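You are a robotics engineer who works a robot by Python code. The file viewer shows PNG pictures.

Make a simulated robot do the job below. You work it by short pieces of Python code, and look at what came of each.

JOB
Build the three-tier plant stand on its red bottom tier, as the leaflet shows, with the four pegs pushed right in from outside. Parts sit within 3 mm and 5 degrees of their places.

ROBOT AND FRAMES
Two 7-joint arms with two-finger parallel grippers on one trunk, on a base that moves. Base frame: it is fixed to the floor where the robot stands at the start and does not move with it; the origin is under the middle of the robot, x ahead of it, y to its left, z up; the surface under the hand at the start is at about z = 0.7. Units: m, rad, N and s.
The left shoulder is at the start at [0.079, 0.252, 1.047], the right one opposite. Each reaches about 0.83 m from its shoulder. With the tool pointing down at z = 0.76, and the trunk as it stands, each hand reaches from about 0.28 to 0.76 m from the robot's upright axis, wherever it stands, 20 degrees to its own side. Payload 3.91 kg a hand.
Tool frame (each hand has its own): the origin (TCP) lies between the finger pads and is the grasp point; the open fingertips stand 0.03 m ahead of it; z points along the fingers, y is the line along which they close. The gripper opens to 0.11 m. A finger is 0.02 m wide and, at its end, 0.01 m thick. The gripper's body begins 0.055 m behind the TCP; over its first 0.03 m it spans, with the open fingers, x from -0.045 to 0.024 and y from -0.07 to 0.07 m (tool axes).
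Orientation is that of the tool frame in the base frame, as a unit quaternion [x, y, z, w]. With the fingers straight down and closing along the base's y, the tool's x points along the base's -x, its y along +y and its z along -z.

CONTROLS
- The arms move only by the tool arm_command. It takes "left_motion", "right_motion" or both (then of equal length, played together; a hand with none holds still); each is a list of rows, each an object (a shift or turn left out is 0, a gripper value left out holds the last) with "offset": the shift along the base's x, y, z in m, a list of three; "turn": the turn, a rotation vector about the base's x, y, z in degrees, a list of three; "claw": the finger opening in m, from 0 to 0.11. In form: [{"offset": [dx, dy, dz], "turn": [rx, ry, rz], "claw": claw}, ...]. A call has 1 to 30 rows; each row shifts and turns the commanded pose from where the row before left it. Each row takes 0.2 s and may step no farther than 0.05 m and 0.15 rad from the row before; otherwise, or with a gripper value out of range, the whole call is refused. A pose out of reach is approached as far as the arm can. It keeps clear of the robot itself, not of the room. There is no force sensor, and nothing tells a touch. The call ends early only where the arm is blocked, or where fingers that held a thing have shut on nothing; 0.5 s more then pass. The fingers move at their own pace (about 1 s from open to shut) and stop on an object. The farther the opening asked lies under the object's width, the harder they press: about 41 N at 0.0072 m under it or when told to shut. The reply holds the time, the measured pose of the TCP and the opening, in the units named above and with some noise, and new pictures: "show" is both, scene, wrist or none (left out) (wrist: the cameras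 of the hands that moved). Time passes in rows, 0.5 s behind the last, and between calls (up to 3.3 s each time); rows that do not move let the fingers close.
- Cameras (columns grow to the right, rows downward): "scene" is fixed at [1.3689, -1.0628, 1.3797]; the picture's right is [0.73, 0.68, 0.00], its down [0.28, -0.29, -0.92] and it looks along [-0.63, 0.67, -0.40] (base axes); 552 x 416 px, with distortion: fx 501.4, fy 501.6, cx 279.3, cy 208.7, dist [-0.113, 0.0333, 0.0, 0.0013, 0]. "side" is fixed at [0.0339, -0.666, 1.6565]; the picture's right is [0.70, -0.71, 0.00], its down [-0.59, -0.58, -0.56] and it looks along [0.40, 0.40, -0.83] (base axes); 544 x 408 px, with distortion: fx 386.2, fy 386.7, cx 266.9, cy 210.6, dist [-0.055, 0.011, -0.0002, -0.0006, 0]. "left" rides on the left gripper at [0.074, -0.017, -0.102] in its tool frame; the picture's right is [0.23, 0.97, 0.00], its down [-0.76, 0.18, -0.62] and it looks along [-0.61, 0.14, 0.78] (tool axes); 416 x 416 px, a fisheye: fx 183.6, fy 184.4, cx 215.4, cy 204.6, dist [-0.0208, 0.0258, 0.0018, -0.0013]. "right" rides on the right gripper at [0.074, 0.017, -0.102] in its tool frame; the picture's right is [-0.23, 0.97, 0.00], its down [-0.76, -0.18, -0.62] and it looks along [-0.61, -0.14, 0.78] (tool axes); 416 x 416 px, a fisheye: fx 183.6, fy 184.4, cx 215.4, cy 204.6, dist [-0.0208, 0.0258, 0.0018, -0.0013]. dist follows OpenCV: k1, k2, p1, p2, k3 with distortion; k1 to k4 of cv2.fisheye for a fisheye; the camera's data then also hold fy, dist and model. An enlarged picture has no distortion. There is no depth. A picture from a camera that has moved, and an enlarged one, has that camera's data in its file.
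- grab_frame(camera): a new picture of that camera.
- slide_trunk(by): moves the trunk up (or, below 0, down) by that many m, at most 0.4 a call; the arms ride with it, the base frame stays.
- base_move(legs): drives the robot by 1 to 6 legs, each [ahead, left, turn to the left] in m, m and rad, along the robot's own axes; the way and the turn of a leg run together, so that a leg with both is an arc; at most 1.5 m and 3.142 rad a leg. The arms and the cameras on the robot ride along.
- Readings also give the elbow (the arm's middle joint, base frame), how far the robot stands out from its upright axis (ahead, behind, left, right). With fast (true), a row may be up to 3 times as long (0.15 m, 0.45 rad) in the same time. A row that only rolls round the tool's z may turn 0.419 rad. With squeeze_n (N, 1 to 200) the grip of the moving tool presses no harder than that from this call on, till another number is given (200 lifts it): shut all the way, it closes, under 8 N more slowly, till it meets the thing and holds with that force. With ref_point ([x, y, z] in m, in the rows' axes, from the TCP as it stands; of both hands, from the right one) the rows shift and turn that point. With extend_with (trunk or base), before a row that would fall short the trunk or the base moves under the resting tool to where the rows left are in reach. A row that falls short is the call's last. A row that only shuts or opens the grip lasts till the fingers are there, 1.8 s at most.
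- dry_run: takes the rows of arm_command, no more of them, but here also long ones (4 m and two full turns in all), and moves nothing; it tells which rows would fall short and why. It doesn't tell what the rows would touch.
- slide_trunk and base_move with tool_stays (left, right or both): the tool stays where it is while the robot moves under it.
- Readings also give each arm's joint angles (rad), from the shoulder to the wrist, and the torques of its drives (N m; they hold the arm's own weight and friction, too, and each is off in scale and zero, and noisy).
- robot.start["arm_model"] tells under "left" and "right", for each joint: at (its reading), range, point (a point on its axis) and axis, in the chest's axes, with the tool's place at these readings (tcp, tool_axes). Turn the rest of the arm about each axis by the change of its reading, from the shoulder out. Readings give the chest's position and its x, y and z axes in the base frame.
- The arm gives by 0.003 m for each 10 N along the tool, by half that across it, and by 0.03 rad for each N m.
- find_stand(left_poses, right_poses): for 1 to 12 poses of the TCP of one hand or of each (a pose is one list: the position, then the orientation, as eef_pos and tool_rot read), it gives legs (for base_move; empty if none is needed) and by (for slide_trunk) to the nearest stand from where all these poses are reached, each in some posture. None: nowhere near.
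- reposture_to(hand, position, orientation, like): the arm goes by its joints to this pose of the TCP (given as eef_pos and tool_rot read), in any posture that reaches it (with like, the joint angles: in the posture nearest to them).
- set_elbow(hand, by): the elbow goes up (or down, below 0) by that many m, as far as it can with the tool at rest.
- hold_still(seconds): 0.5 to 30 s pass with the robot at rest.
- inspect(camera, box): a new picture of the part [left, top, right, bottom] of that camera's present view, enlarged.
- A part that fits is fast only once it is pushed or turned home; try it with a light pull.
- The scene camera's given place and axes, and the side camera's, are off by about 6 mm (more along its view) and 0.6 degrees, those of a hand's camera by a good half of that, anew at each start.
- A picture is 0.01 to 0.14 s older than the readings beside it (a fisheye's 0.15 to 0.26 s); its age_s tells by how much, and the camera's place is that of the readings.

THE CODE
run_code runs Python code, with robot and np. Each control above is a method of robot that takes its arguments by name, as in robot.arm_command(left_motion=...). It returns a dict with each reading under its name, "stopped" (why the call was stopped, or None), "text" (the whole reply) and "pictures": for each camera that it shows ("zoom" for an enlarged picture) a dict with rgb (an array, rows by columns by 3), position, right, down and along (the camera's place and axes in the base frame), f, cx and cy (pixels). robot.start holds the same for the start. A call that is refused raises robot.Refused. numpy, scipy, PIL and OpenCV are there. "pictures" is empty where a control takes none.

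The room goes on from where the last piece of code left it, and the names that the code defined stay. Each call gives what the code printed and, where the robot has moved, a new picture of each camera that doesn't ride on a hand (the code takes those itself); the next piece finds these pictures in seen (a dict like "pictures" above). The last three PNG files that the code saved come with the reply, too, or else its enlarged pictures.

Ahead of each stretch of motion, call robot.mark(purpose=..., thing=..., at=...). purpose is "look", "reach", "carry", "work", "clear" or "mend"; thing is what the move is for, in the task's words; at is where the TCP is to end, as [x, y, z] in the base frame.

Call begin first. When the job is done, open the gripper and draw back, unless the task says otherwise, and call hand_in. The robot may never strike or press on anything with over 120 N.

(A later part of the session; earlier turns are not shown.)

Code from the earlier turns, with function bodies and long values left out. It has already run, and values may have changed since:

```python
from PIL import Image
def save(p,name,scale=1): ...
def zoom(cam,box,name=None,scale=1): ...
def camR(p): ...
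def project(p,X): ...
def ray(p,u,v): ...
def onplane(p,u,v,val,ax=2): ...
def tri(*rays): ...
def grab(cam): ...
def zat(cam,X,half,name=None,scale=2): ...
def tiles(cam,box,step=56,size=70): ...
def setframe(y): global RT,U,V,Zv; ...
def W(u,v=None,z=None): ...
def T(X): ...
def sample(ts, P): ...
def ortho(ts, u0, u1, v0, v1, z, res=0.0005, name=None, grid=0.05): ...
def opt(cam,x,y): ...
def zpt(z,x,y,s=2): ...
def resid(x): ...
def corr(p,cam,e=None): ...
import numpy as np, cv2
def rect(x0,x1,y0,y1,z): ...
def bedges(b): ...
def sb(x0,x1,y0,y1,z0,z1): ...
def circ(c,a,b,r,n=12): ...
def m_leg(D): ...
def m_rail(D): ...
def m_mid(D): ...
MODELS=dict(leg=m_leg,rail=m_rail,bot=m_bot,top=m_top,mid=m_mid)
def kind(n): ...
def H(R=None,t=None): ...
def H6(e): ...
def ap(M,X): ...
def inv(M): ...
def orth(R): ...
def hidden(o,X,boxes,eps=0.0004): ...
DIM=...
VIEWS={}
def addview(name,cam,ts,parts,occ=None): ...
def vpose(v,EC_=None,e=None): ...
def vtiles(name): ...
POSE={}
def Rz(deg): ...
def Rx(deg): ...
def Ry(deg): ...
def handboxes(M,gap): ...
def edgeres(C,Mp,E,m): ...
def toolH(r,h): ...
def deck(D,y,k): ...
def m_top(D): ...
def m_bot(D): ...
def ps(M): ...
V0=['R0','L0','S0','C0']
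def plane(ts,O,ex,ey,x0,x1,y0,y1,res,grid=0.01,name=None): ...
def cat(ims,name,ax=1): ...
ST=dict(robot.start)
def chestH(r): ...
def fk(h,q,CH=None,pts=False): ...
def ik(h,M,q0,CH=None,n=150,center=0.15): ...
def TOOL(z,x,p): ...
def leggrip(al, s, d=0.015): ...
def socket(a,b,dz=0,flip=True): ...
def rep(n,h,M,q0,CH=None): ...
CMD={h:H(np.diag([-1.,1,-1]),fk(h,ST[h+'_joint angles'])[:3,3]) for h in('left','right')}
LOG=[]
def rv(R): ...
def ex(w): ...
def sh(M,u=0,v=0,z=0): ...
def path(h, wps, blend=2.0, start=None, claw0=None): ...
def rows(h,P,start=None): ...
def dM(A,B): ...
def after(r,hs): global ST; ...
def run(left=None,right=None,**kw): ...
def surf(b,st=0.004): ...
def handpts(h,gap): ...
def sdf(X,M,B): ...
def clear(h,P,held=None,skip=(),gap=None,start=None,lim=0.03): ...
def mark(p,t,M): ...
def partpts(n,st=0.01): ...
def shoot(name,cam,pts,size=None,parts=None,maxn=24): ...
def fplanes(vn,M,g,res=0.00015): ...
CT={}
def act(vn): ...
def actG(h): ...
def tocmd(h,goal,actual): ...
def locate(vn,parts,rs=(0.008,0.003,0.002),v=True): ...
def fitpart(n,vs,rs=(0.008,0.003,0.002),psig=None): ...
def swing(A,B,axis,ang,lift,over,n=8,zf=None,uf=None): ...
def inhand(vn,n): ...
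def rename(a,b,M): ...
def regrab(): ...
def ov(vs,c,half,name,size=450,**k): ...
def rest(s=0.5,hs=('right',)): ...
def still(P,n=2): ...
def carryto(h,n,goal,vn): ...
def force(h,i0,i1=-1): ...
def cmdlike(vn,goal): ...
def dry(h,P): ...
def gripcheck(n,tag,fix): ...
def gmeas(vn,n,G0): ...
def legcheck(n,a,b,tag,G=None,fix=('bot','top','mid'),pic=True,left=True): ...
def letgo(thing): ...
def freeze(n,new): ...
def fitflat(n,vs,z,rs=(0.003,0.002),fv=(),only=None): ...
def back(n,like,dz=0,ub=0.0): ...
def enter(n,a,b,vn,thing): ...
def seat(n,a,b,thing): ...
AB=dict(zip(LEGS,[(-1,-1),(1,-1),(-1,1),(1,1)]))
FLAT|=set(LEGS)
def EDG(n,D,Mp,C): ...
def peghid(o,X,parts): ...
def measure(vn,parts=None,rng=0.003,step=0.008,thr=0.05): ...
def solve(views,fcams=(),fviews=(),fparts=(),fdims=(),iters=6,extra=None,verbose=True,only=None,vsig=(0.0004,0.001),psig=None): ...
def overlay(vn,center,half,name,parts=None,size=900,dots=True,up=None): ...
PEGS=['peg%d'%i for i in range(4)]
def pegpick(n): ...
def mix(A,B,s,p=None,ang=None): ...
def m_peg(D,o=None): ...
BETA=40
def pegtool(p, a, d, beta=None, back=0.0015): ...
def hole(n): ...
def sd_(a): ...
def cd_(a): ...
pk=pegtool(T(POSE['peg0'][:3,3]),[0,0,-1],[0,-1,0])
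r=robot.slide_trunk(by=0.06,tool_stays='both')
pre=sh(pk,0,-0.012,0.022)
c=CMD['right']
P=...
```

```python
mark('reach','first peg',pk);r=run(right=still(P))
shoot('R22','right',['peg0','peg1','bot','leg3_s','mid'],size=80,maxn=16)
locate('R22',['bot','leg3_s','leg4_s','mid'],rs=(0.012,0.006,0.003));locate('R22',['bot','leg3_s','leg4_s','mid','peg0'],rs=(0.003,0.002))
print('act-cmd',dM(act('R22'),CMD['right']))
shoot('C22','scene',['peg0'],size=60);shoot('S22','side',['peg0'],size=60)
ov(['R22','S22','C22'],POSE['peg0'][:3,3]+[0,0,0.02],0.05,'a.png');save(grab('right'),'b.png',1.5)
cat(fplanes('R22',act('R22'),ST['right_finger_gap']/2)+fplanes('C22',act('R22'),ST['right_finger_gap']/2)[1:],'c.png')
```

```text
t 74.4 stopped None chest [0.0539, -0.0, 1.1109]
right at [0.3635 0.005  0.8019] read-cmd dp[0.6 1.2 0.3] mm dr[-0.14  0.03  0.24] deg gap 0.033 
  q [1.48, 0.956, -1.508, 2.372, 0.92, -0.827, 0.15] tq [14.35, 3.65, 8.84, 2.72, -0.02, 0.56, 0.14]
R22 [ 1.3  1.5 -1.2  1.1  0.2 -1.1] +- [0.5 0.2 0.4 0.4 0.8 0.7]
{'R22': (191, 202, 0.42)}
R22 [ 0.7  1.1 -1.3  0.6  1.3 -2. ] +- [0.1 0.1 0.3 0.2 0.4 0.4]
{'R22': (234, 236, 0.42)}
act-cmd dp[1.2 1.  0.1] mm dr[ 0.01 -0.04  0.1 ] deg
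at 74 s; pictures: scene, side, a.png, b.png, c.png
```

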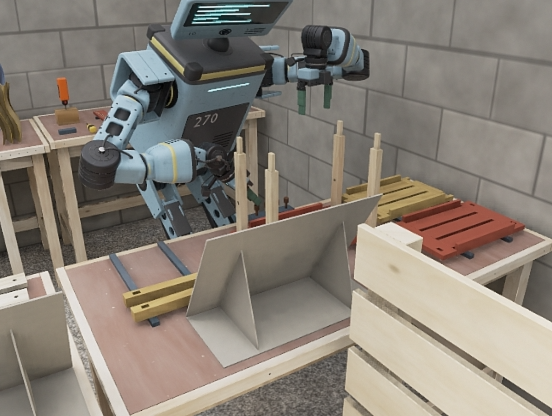

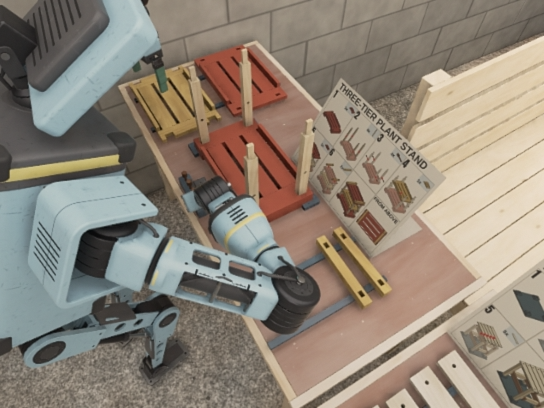

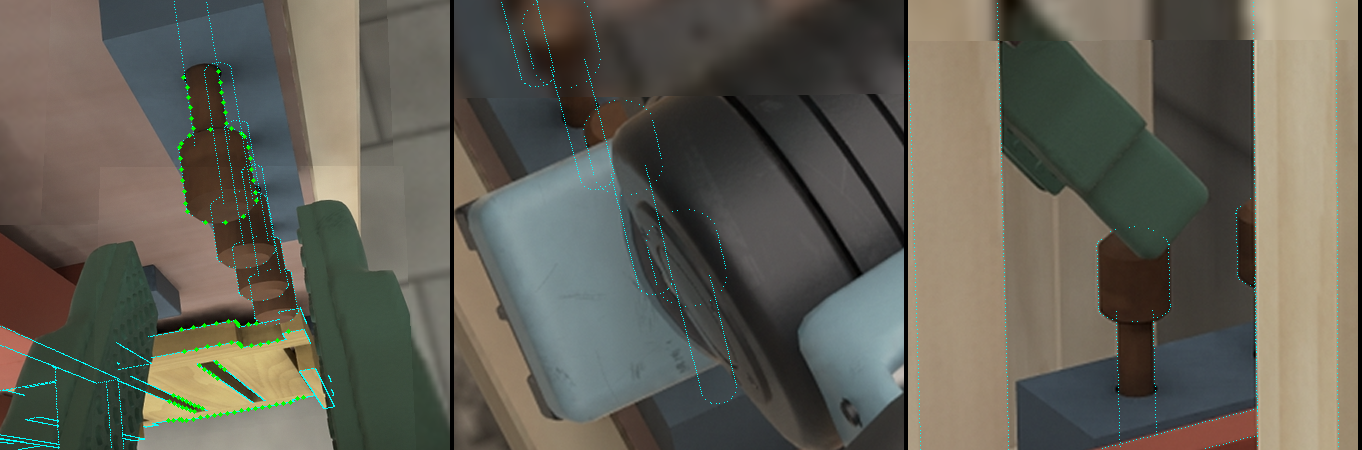

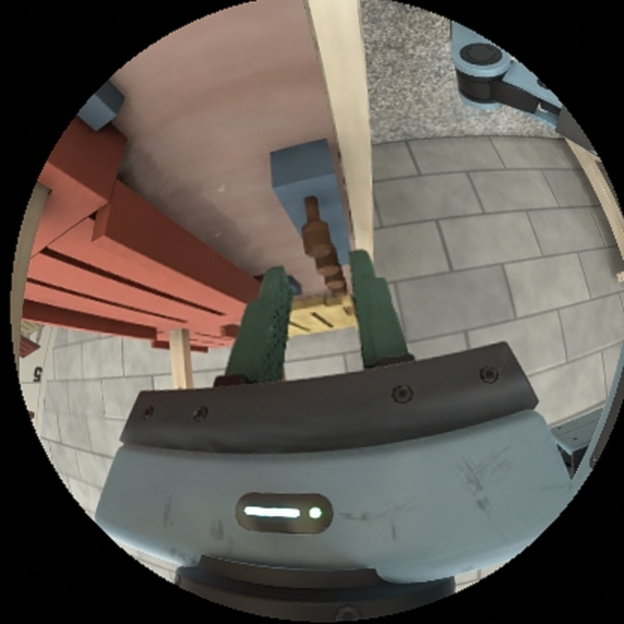

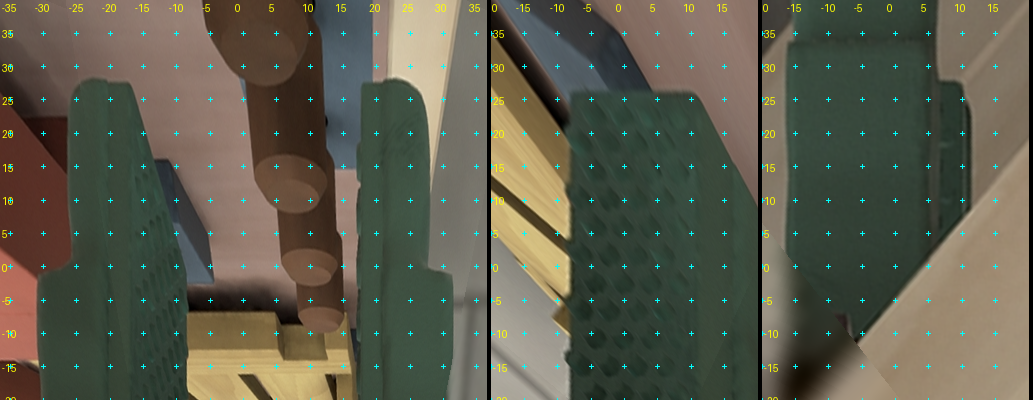

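```python
CT['right']=H(None,[0,-0.0003,0])@CT['right']
def tocmdp(h,goal,actual): return H(CMD[h][:3,:3],goal[:3,3]+CMD[h][:3,3]-actual[:3,3])
pkg=pegtool(T(POSE['peg0'][:3,3]),[0,0,-1],[0,-1,0],back=0.001)
g=tocmdp('right',pkg,act('R22'))
mark('reach','first peg',g);r=run(right=still(path('right',[(g,0.012)],blend=1),1)+[(g,0.0)])
rename('peg0','peg0_g',POSE['peg0'])
shoot('R23','right',['peg0_g','peg1','bot','leg3_s','mid'],size=80,maxn=16);shoot('C23','scene',['peg0_g'],size=60)
locate('R23',['bot','leg3_s','leg4_s','mid','peg1'],rs=(0.008,0.004,0.002));fitpart('peg0_g',['R23','C23'],rs=(0.004,0.002))
print('act-goal',dM(act('R23'),pkg));print('peg in tool',(inv(act('R23'))@POSE['peg0_g'])[:3,2:].T)
ov(['R23','C23'],POSE['peg0'][:3,3],0.035,'a.png',size=600,parts=['peg0_g'])
```

```text
t 76.0 stopped None chest [0.054, -0.0, 1.1109]
right at [0.3627 0.0145 0.7797] read-cmd dp[ 0.8 -0.3  0.7] mm dr[0.01 0.1  0.1 ] deg gap 0.0145 
  q [1.433, 0.908, -1.522, 2.314, 0.859, -0.806, 0.154] tq [14.94, 4.27, 8.46, 3.21, 0.09, 0.45, 0.09]
R23 [-0.6 -0.7 -0.8 -2.2  5.3  0.7] +- [0.4 0.3 0.6 1.2 2.1 1.3]
{'R23': (126, 141, 0.62)}
peg0_g T[0.3628 0.0263 0.75  ] axis[-0.0028  0.0022 -1.    ] +- [ 0.1  0.1  0.2 11.2  7.3  0.1]
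{'R23': (21, 22, 0.64), 'C23': (16, 18, 0.77)}
act-goal dp[-0.2 -1.2 -0.3] mm dr[0.27 0.16 0.19] deg
peg in tool [[ 0.6448  0.0001  0.7644]
 [ 0.0097 -0.0003  0.0295]]
at 76 s; pictures: scene, side, a.png
```

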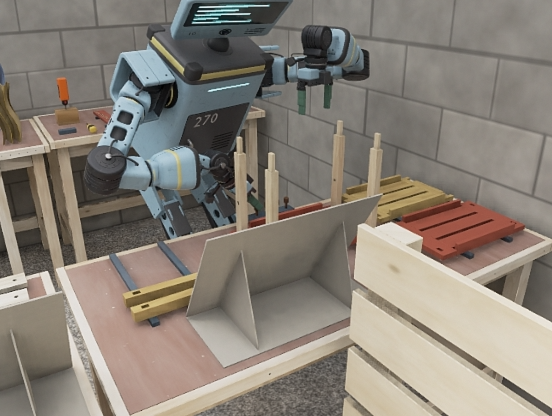

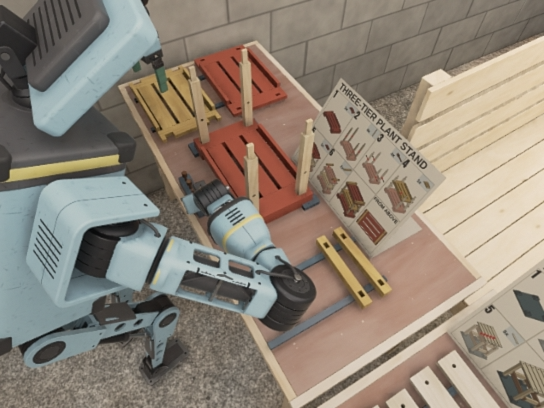

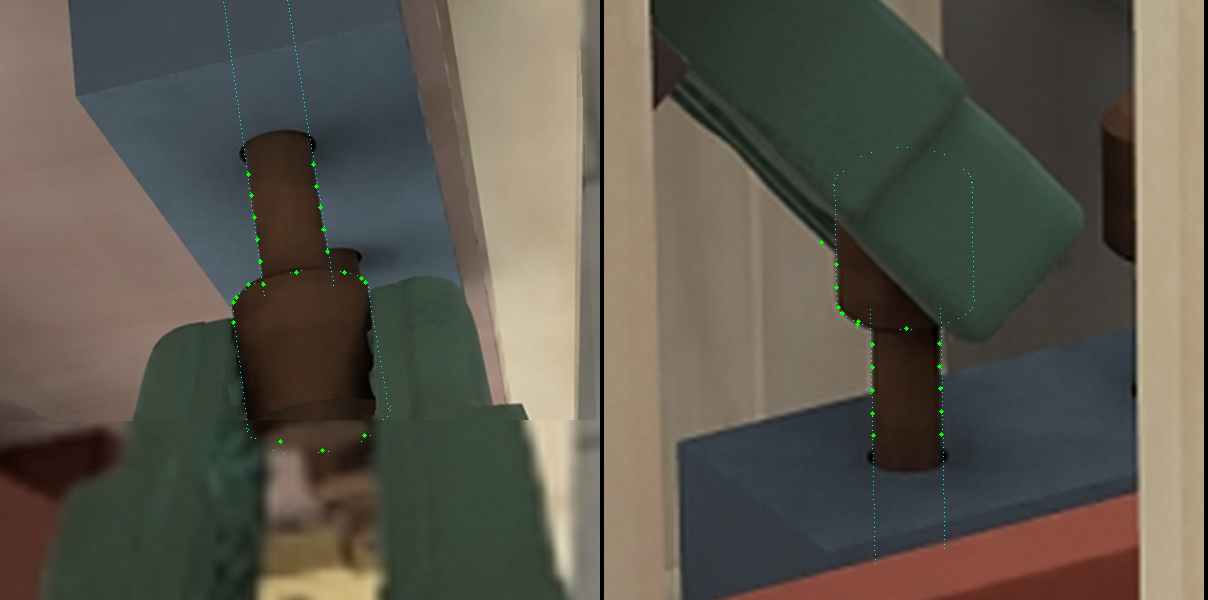

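```python
def mixz(A,B,sz,sr,p,roll=None):
    za,zb=A[:3,2],B[:3,2];ax=np.cross(za,zb);ang=np.arctan2(np.linalg.norm(ax),za@zb);w=ax/max(np.linalg.norm(ax),1e-9)*ang
    ro=rv((ex(w)@A[:3,:3]).T@B[:3,:3])[2]
    if roll and ro*roll<0: ro+=2*np.pi*roll
    return H(ex(w*sz)@A[:3,:3]@ex([0,0,ro*sr]),W(p))
def insert_pose(n,psi,off):
    s=AB[n][1];return pegtool(hole(n)+[0,s*off,0],[0,-s,0],[-sd_(psi),0,cd_(psi)],back=0.001)
PG=inv(act('R23'))@POSE['peg0_g']
goal=cmdlike('R15',insert_pose('leg2_s',55,0.058));c=CMD['right'];print(T(goal[:3,3]))
P=path('right',[(sh(c,0,0,0.042),0.02),(mixz(c,goal,0.15,0.12,[0.37,-0.10,0.82]),0.045),(mixz(c,goal,0.4,0.45,[0.44,-0.19,0.84]),0.045),(mixz(c,goal,0.9,0.9,[0.6,-0.2,0.85]),0.045),(sh(goal,0,-0.008,0),0.03),(goal,0.01)],blend=1.6)
dry('right',P);clear('right',P,held=('peg',PG),skip=['peg0_g'],gap=0.015,lim=0.05);print([np.round(T(M[:3,3]-c[:3,3]),4) for M,_ in P[:4]])
```

```text
[ 0.6291 -0.1836  0.8488]
23 rows: every row is in reach
clear: {'held-holder': (-15, 0), 'held-table': (7, 0), 'held-leg2_s': (13, 22), 'fing-peg1': (14, 0), 'fing-holder': (22, 0), 'held-peg1': (23, 0), 'body-leg1_s': (27, 4), 'held-leg1_s': (36, 14), 'fing-leg1_s': (48, 8), 'body-bot': (48, 0), 'fing-peg2': (50, 0)} ik 0.03 0.0
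[array([0.    , 0.    , 0.0059]), array([0.    , 0.    , 0.0228]), array([ 0.0006, -0.0092,  0.038 ]), array([ 0.0031, -0.0439,  0.0416])]
at 76 s; pictures: scene, side
```

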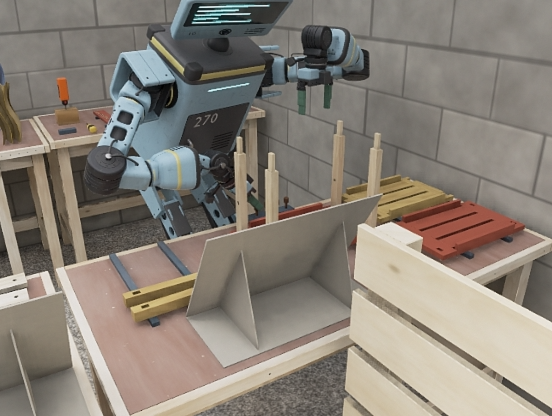

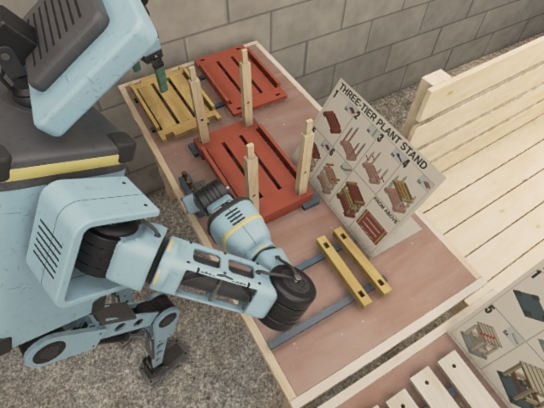

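```python
up=[(sh(c,0,0,z),0.0) for z in(0.008,0.026,0.04)]
P=up+path('right',[(mixz(c,goal,0.15,0.12,[0.372,-0.10,0.818]),0.04),(mixz(c,goal,0.35,0.45,[0.445,-0.19,0.835]),0.045),(mixz(c,goal,0.9,0.9,[0.6,-0.2,0.85]),0.045),(sh(goal,0,-0.008,0),0.03),(goal,0.01)],blend=2,start=up[-1][0])
assert dry('right',P);clear('right',P,held=('peg',PG),skip=['peg0_g'],gap=0.015,lim=0.04)
mark('carry','first peg',goal);r=run(right=still(P))
def pegrel(n,lg):
    s=AB[lg][1];hc=hole(lg);a=T(POSE[n][:3,2]);p=T(POSE[n][:3,3]);tip=p+a*DIM['p_L']
    print('tip-hole mm',np.round((tip-hc)*1000,2),'head-hole mm',np.round((p-hc)*1000,2),'axis',a);return tip-hc
def pegcheck(h,n,lg,tag,PG,fix,dims=(),pic=True):
    R,S,C=[c+tag for c in(h[0].upper(),'S','C')];POSE[n]=actG(h)@PG;hc=W(hole(lg))
    shoot(R,h,[n,lg]+list(fix),size=84,maxn=18)
    z=zat(h,ap(POSE[n],[0,0,0.03]),40);VIEWS[R]['tiles'].insert(0,z);z=zat(h,ap(POSE[n],[0,0,-0.005]),36);VIEWS[R]['tiles'].insert(0,z)
    shoot(S,'side',[n,lg]);shoot(C,'scene',[n,lg])
    locate(R,[lg]+list(fix),rs=(0.012,0.006,0.003,0.002));POSE[n]=act(R)@PG
    for rg in((0.012,0.006) if dims else ())+(0.004,0.002):
        for v in(R,S,C):measure(v,[n],rng=rg if v==R else rg/4)
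        solve([R,S,C],fparts=[n],only=[n],fdims=dims,verbose=rg==0.002,iters=4,psig=(0.002,0.02))
    print('peg in tool',(inv(act(R))@POSE[n])[:3,2:].T.ravel(),'act-cmd',dM(act(R),CMD[h]));pegrel(n,lg)
    if pic:ov([R,S,C],ap(POSE[n],[0,0,0.025]),0.05,'a.png',parts=[n,lg])
rename('peg0_g','peg0_h',POSE['peg0_g']);pegcheck('right','peg0_h','leg2_s','24',PG,['bot','leg4_s'],dims=['p_L'])
```

```text
24 rows: every row is in reach
clear: {'held-holder': (-13, 0), 'held-table': (8, 0), 'held-leg2_s': (13, 23), 'fing-peg1': (14, 0), 'held-peg1': (23, 0), 'fing-holder': (23, 0), 'body-leg1_s': (26, 5), 'held-leg1_s': (37, 15)} ik 0.04 0.0
t 81.3 stopped None chest [0.0533, -0.0003, 1.1133]
right at [ 0.6293 -0.1831  0.8499] read-cmd dp[0.2 0.5 1.1] mm dr[-0.07 -0.05  0.05] deg gap 0.0144 
  q [1.288, 1.3, -1.187, 1.784, 2.608, -0.208, 0.658] tq [15.68, 13.0, 11.66, 1.59, 0.27, 0.03, 0.05]
R24 [-0.1  0.8  0.2 -1.2  3.8  1.5] +- [0.2 0.1 0.2 0.5 0.7 0.4]
{'R24': (235, 241, 0.38)}
peg0_h T[ 0.6384 -0.1537  0.8431] axis[ 0.0023  0.9999 -0.017 ] +- [0.2 0.1 0.2 7.6 2.  6.8]
{'p_L': 45.11}
{'R24': (37, 43, 0.76), 'S24': (37, 41, 0.71)}
peg in tool [ 0.6346 -0.0065  0.7728  0.0098 -0.0002  0.0291] act-cmd dp[0.3 1.3 1.1] mm dr[-0.17 -0.29 -0.12] deg
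tip-hole mm [  0.63 -12.77   0.18] head-hole mm [  0.52 -57.88   0.95] axis [ 0.0023  0.9999 -0.017 ]
at 81 s; pictures: scene, side, a.png
```

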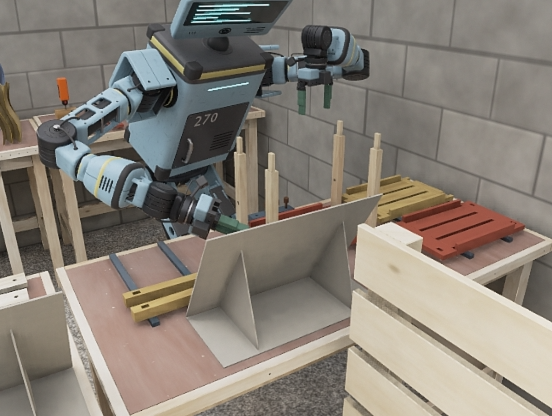

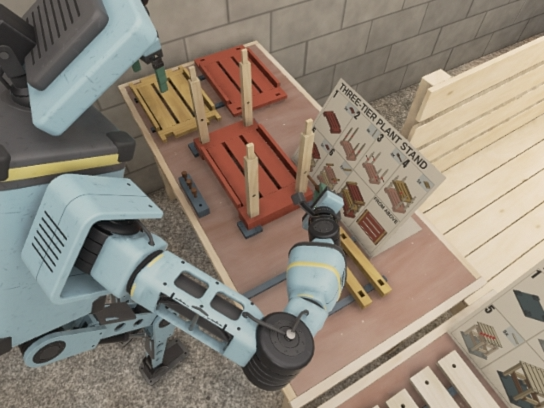

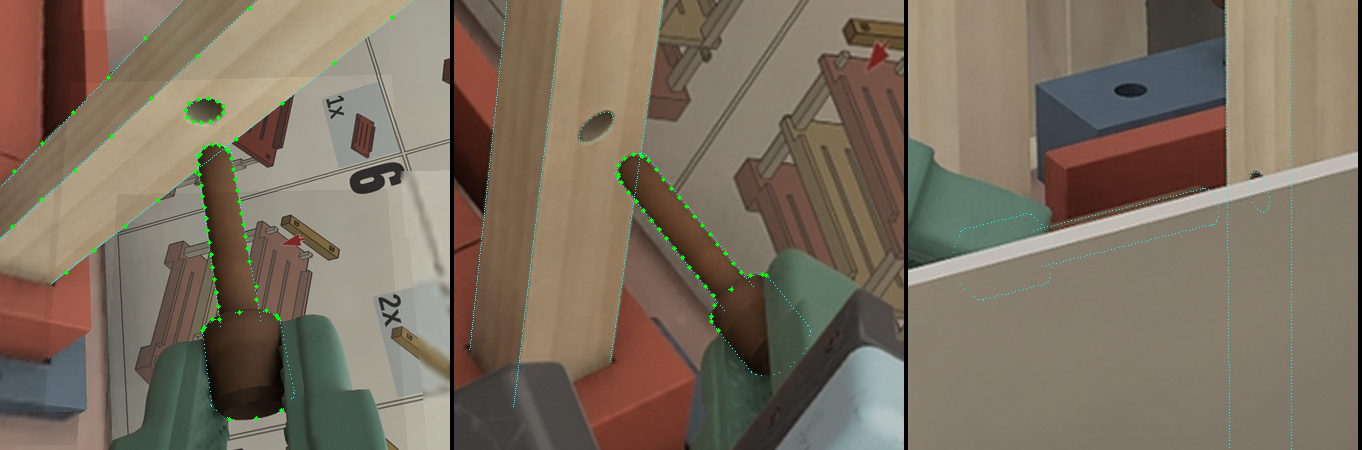

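```python
for k in range(2):
    for v in('R24','S24'):measure(v,['peg0_h'],rng=0.002 if v[0]=='R' else 0.0005)
    solve(['R24','S24'],fparts=['peg0_h'],only=['peg0_h'],fdims=['p_L','p_r','p_t','p_t2'],iters=4,psig=(0.002,0.02))
pegrel('peg0_h','leg2_s');print((inv(act('R24'))@POSE['peg0_h'])[:3,2:].T.ravel())
ov(['R24','S24'],ap(POSE['peg0_h'],[0,0,0.045]),0.02,'a.png',parts=['peg0_h','leg2_s'],size=650,dots=False)
```

```text
peg0_h T[ 0.6384 -0.1537  0.8432] axis[-0.0029  0.9999 -0.0099] +- [0.2 0.1 0.2 6.9 1.8 6.2]
{'p_L': 45.3, 'p_r': 3.99, 'p_t': 2.19, 'p_t2': 1.27}
{'R24': (40, 43, 0.13), 'S24': (41, 41, 0.18)}
peg0_h T[ 0.6384 -0.1537  0.8431] axis[-0.0044  1.     -0.0082] +- [0.2 0.1 0.2 7.  1.8 6.2]
{'p_L': 45.3, 'p_r': 3.99, 'p_t': 2.19, 'p_t2': 1.27}
{'R24': (38, 41, 0.1), 'S24': (41, 41, 0.15)}
tip-hole mm [  0.3  -12.56   0.58] head-hole mm [  0.5  -57.86   0.95] axis [-0.0044  1.     -0.0082]
[ 0.6427 -0.0031  0.7661  0.0098 -0.0002  0.0291]
at 81 s; pictures: a.png
```

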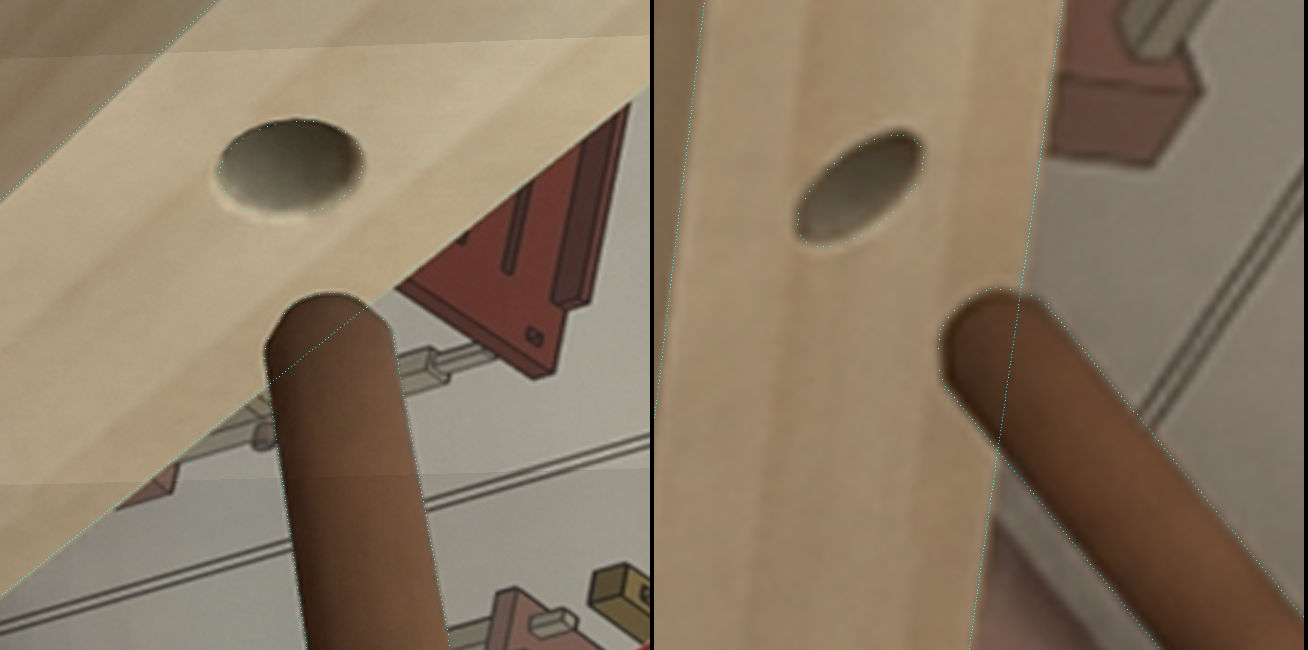

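```python
PG=inv(act('R24'))@POSE['peg0_h']
d=pegrel('peg0_h','leg2_s');g=sh(CMD['right'],-d[0],-d[1]+0.005,-d[2])
mark('work','first peg',g);r=run(right=still(path('right',[(g,0.007)],blend=1)));print('force',force('right',-2))
rename('peg0_h','peg0_i',POSE['peg0_h']);pegcheck('right','peg0_i','leg2_s','25',PG,['bot','leg4_s'])
```

```text
tip-hole mm [  0.3  -12.56   0.58] head-hole mm [  0.5  -57.86   0.95] axis [-0.0044  1.     -0.0082]
t 82.6 stopped None chest [0.0526, -0.0, 1.1148]
right at [ 0.629  -0.1641  0.8486] read-cmd dp[0.2 1.9 0.4] mm dr[ 0.12  0.07 -0.01] deg gap 0.0144 
  q [1.292, 1.264, -1.187, 1.796, 2.429, -0.176, 0.834] tq [15.52, 12.44, 11.77, 1.69, 0.3, 0.16, 0.07]
force [ 1.6  1.4 -0.6]
R25 [ 1.2 -1.4 -0.1  0.4  0.1  1.5] +- [0.2 0.1 0.2 0.5 0.8 0.4]
{'R25': (239, 242, 0.38)}
peg0_i T[ 0.6375 -0.1358  0.842 ] axis[-0.0009  1.     -0.0061] +- [0.2 0.1 0.2 8.1 2.1 7.3]
{'R25': (35, 36, 0.08), 'S25': (29, 32, 0.19)}
peg in tool [ 0.6394 -0.0024  0.7689  0.0101 -0.0002  0.0286] act-cmd dp[0.2 1.8 0.1] mm dr[ 0.06  0.13 -0.1 ] deg
tip-hole mm [-0.43  5.36 -0.49] head-hole mm [ -0.39 -39.94  -0.21] axis [-0.0009  1.     -0.0061]
at 83 s; pictures: scene, side, a.png
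```

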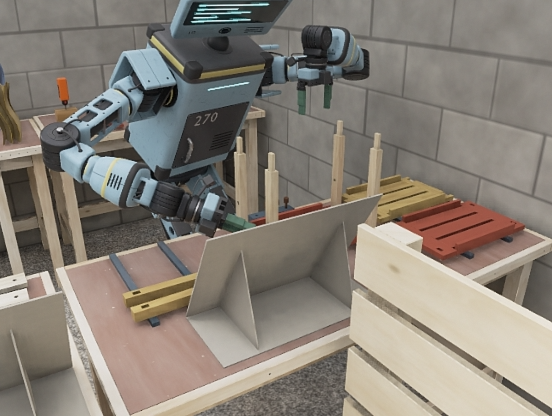

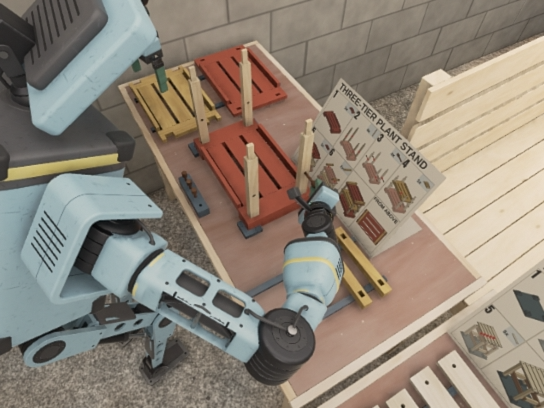

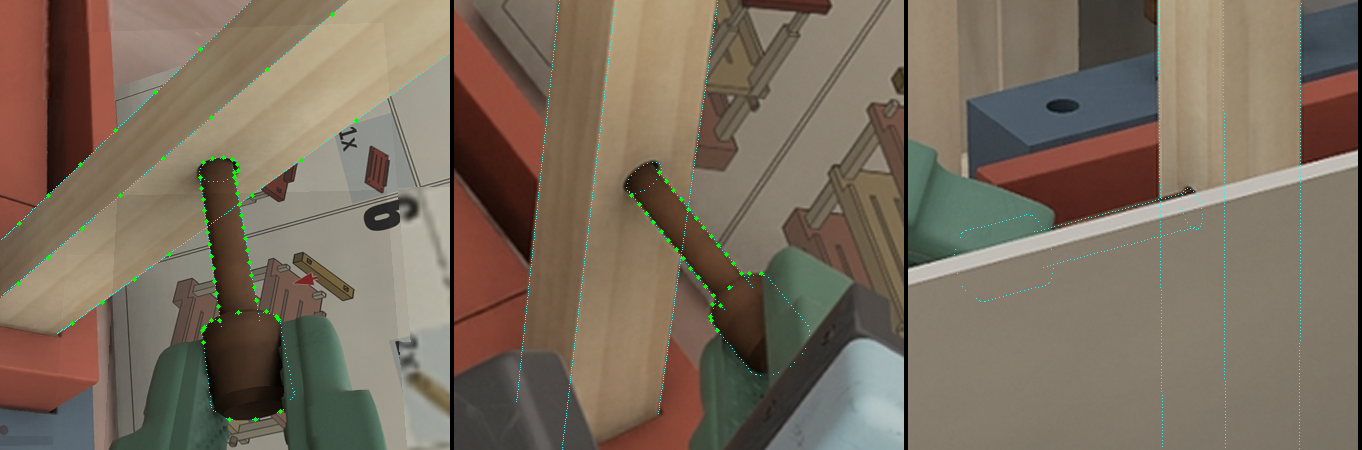

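```python
g=sh(CMD['right'],0.0003,0.0399+0.002,0.0003)
P=path('right',[(sh(g,0,-0.008,0),0.01),(g,0.005)],blend=1);clear('right',P,skip=['peg0_i'],gap=0.015,lim=0.04)
mark('work','first peg',g);r=run(right=still(P));print('force',force('right',-2))
def homecheck(h,n,lg,tag,PG,fix):
    R,S,C=[c+tag for c in(h[0].upper(),'S','C')];POSE[n]=actG(h)@PG
    freeze(lg,lg+'_'+tag);FLAT.discard(lg)
    shoot(R,h,[n,lg]+list(fix),size=84,maxn=18)
    for a in(0.03,0.0):VIEWS[R]['tiles'].insert(0,zat(h,ap(POSE[n],[0,0,a]),36))
    shoot(S,'side',[n,lg]);shoot(C,'scene',[n,lg])
    locate(R,list(fix),rs=(0.012,0.006,0.003,0.002));POSE[n]=act(R)@PG
    hc=hole(lg);tl=(T(POSE[n][:3,3])[1]-hc[1])/0.13;POSE[lg]=H(ex(-U*tl)@POSE[lg][:3,:3],POSE[lg][:3,3])
    fitpart(lg,[R,S,C]);fitpart(n,[R,S,C],rs=(0.003,0.002),psig=(0.001,0.01))
    print('leg moved',dM(POSE[lg],POSE[lg+'_'+tag]));print('peg in leg',ap(inv(POSE[lg]),POSE[n][:3,3])*1000,'peg in tool',(inv(act(R))@POSE[n])[:3,2:].T.ravel(),'act-cmd',dM(act(R),CMD[h]))
    ov([R,S,C],ap(POSE[n],[0,0,0.01]),0.04,'a.png',parts=[n,lg],dots=False)
rename('peg0_i','peg0_s',POSE['peg0_i']);homecheck('right','peg0_s','leg2_s','26',PG,['bot','leg4_s'])
```

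```text
clear: {'fing-leg2_s': (-1, 5)} ik 0.69 0.0
t 84.3 stopped None chest [0.0526, -0.0, 1.1148]
right at [ 0.6297 -0.1229  0.8482] read-cmd dp[ 0.5  1.2 -0.3] mm dr[ 0.12  0.07 -0.01] deg gap 0.0144 
  q [1.564, 1.201, -1.499, 1.819, 2.29, -0.052, 1.033] tq [18.02, 7.55, 11.01, 1.42, 0.16, 0.35, 0.16]
force [ 8.8 10.6 -5.2]
R26 [ 0.1 -0.  -1.  -1.9  4.2  0.9] +- [0.3 0.2 0.3 0.8 1.2 0.6]
{'R26': (186, 190, 0.4)}
leg2_s T[ 0.6382 -0.086   0.7131] rot[   2.12    0.01 -179.68] +- [0.3 0.2 0.1 0.9 1.3 5.3]
{'R26': (45, 45, 0.4), 'S26': (58, 60, 0.3), 'C26': (51, 51, 0.44)}
peg0_s T[ 0.6385 -0.095   0.8423] axis[-0.0047  1.     -0.0044] +- [0.3 0.1 0.3 4.4 1.1 4.1]
{'R26': (18, 19, 0.2), 'S26': (8, 15, 1.69)}
leg moved dp[ 0.3 -0.2  0.3] mm dr[-2.12 -0.02  0.19] deg
peg in leg [ -0.2272  13.7166 128.7902] peg in tool [ 0.6429 -0.0034  0.7659  0.0099 -0.0002  0.0289] act-cmd dp[0.5 0.6 0.3] mm dr[ 0.05  0.03 -0.13] deg
at 84 s; pictures: scene, side, a.png
```

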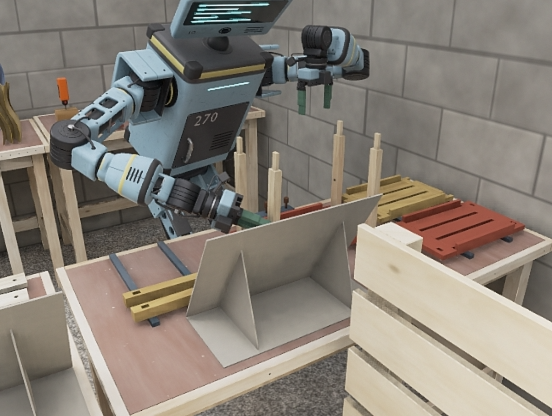

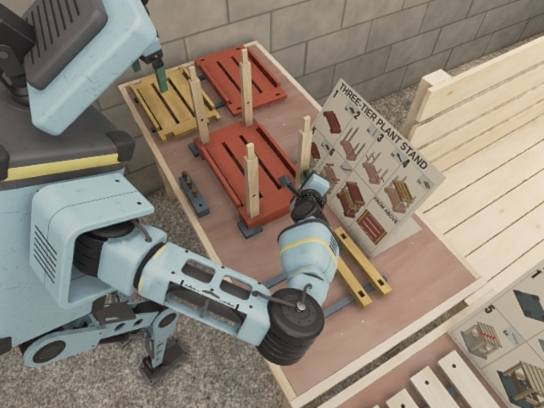

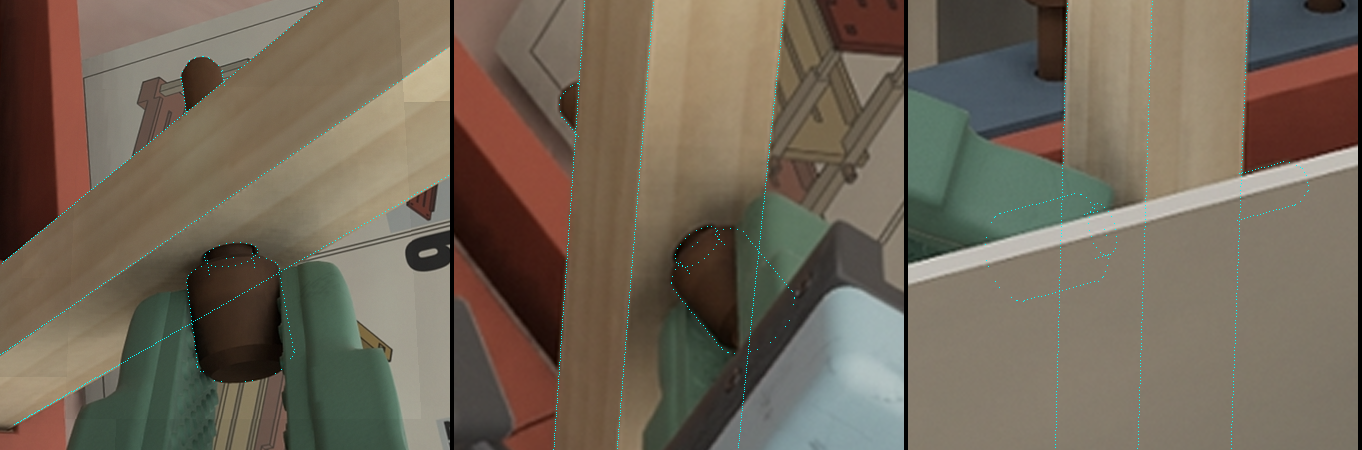

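```python
g=sh(CMD['right'],0,0.0037+0.0025,0.0003)
mark('work','first peg',g);r=run(right=still(path('right',[(g,0.004)],blend=0)));print('force',force('right',-2))
freeze('peg0_s','peg0_26');homecheck('right','peg0_s','leg2_s','27',PG,['bot','leg4_s'])
```

```text
t 85.2 stopped None chest [0.0526, -0.0005, 1.1148]
right at [ 0.6313 -0.1205  0.8491] read-cmd dp[ 2.2 -2.6  0.3] mm dr[-0.14  0.1  -0.31] deg gap 0.0144 
  q [1.623, 1.194, -1.571, 1.822, 2.285, -0.03, 1.054] tq [19.64, 4.05, 12.47, 2.75, 0.17, 0.36, 0.21]
force [2.4 6.8 0.8]
R27 [ 0.6  2.2 -0.9 -0.2  1.4  0.8] +- [0.3 0.3 0.3 0.8 1.2 0.6]
{'R27': (185, 189, 0.39)}
leg2_s T[ 0.638  -0.0862  0.7132] rot[   2.55   -0.35 -179.65] +- [0.3 0.2 0.1 1.1 1.4 6.4]
{'R27': (39, 45, 1.07), 'S27': (52, 58, 0.43), 'C27': (50, 51, 0.43)}
peg0_s T[ 0.639  -0.0919  0.8424] axis[ 0.0024  0.9999 -0.0148] +- [0.3 0.2 0.3 4.9 1.3 4.1]
{'R27': (18, 21, 0.36), 'S27': (9, 15, 1.86)}
leg moved dp[-0.2 -0.1  0.2] mm dr[-0.44  0.36  0.03] deg
peg in leg [ -0.1915  11.4809 128.8238] peg in tool [ 0.6372 -0.0056  0.7706  0.0101 -0.0002  0.0291] act-cmd dp[ 1.  -2.7  0.2] mm dr[-0.2   0.08 -0.26] deg
at 85 s; pictures: scene, side, a.png
```

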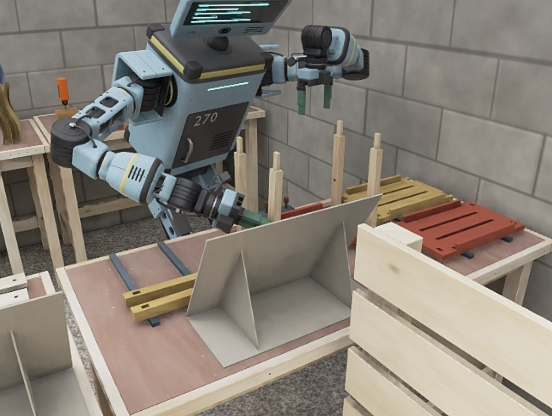

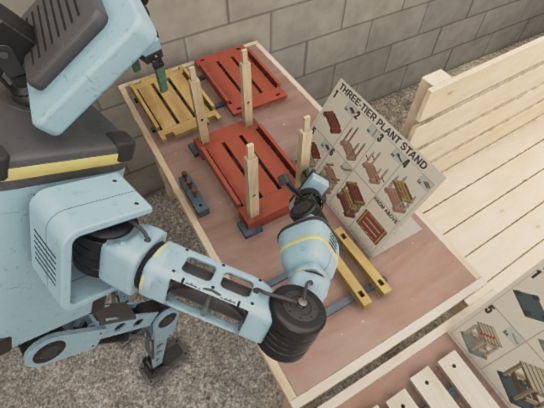

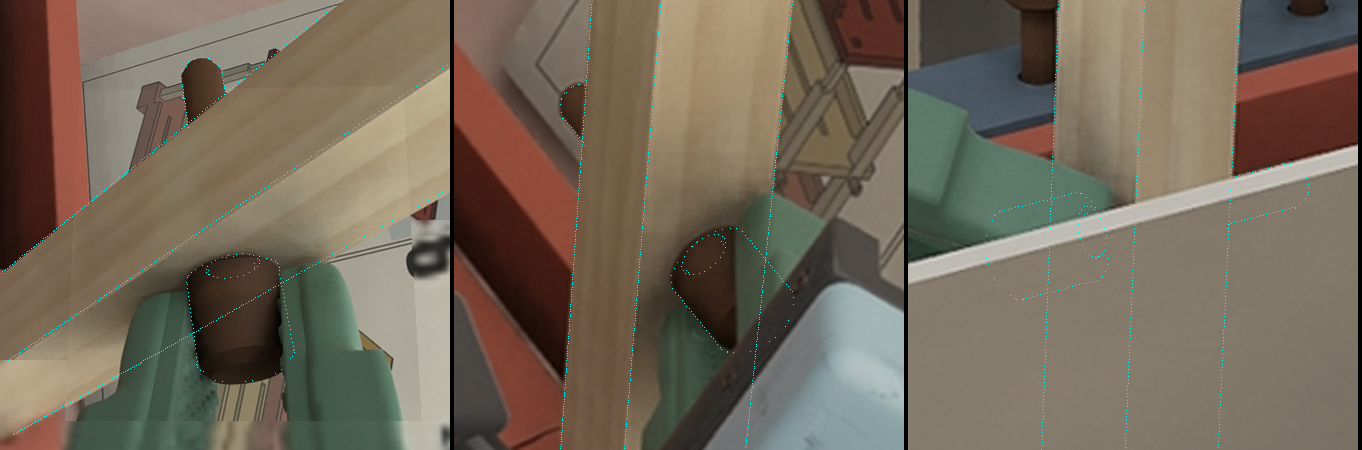

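```python
g1=sh(CMD['right'],-0.0005,-0.008,-0.0003);g2=sh(g1,0,-0.023,0)
mark('clear','first peg',g2);r=run(right=path('right',[(g1,0.004)],blend=0)+[(g1,0.0),(g1,0.024)]+still(path('right',[(g2,0.012)],blend=0,start=g1,claw0=0.024)))
def freecheck(h,n,lg,tag,fix):
    R,S,C=[c+tag for c in(h[0].upper(),'S','C')];s=AB[lg][1]
    freeze(lg,lg+'_'+tag);freeze(n,n+'_'+tag);FLAT.discard(lg);POSE[lg]=socket(*AB[lg],-0.0328)
    POSE[n]=H(RT@Rx(90*s),W(hole(lg)+[0,s*0.001,-0.0004]))
    shoot(R,h,[n,lg]+list(fix),size=84,maxn=18)
    for a in(0.03,0.0):VIEWS[R]['tiles'].insert(0,zat(h,ap(POSE[n],[0,0,a]),36))
    shoot(S,'side',[n,lg]);shoot(C,'scene',[n,lg])
    locate(R,list(fix),rs=(0.012,0.006,0.003,0.002))
    fitpart(lg,[R,S,C]);fitpart(n,[R,S,C],rs=(0.006,0.003,0.002),psig=(0.002,0.02))
    print('leg to socket',dM(POSE[lg],socket(*AB[lg])));print('peg in leg',ap(inv(POSE[lg]),POSE[n][:3,3])*1000,'act-cmd',dM(act(R),CMD[h]))
    ov([R,S,C],ap(POSE[n],[0,0,0.01]),0.04,'a.png',parts=[n,lg],dots=False)
freecheck('right','peg0_s','leg2_s','28',['bot','leg4_s'])
```

```text
t 87.3 stopped None chest [0.0526, 0.0001, 1.1148]
right at [ 0.6301 -0.1485  0.8497] read-cmd dp[1.5 0.4 1.2] mm dr[-0.06  0.18  0.16] deg gap 0.0242 
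  q [1.384, 1.243, -1.286, 1.806, 2.335, -0.138, 0.946] tq [17.21, 9.75, 11.14, 1.35, 0.16, 0.4, 0.08]
R28 [-0.1  0.5  0.  -2.   1.8  1.4] +- [0.3 0.2 0.3 0.7 1.2 0.6]
{'R28': (183, 189, 0.34)}
leg2_s T[ 0.6383 -0.0852  0.7127] rot[   0.     -0.   -179.35] +- [0.3 0.2 0.1 1.  1.3 5.1]
{'R28': (40, 42, 0.46), 'S28': (61, 66, 0.33), 'C28': (51, 51, 0.39)}
peg0_s T[ 0.6392 -0.096   0.8408] axis[-0.0077  1.     -0.0044] +- [0.2 0.1 0.2 3.4 0.9 2.9]
{'R28': (28, 31, 0.5), 'S28': (30, 32, 0.15)}
leg to socket dp[  0.3   0.5 -32.8] mm dr[-0.   0.   0.6] deg
peg in leg [ -0.7328  10.7948 128.1368] act-cmd dp[0.7 0.6 1.5] mm dr[-0.    0.09 -0.07] deg
at 87 s; pictures: scene, side, a.png
```

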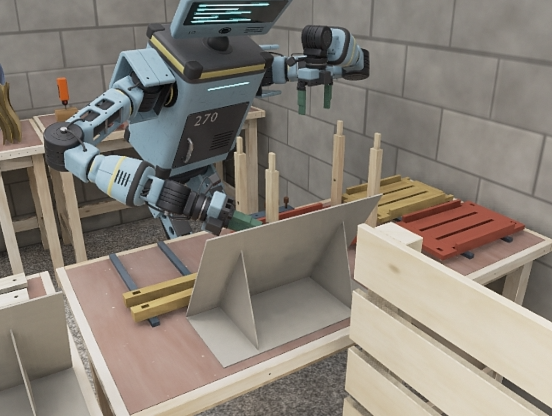

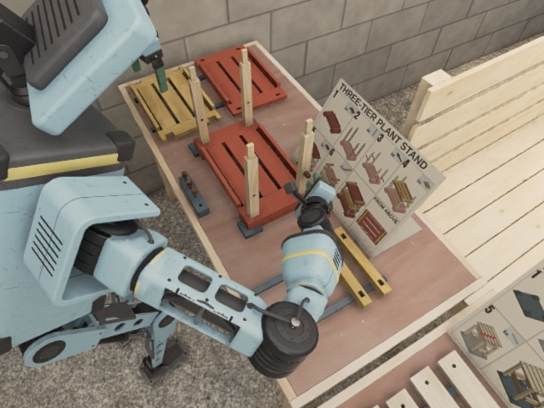

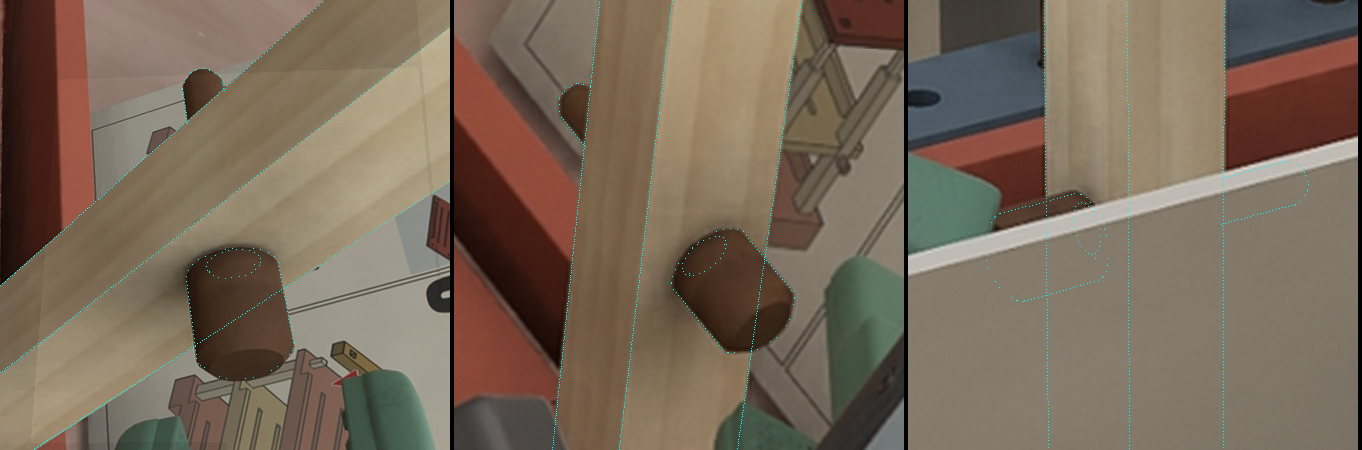

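```python
ims=[]
for v,n in(('C0','peg3'),('R22','peg0'),('R24','peg0_h'),('R28','peg0_s')):
    M=POSE[n];p=overlay(v,ap(M,[0,0,-0.004]),0.018,'/tmp/_o.bmp',parts=[n],size=420,dots=False,up=-M[:3,2])
    ims.append((255*(np.array(Image.open('/tmp/_o.bmp'))/255.)**0.6).astype(np.uint8))
cat(ims[:2],'a.png');cat(ims[2:],'b.png')
zoom('side',[388,150,410,172],'c.png');
```

```text
at 87 s; pictures: a.png, b.png, c.png
```

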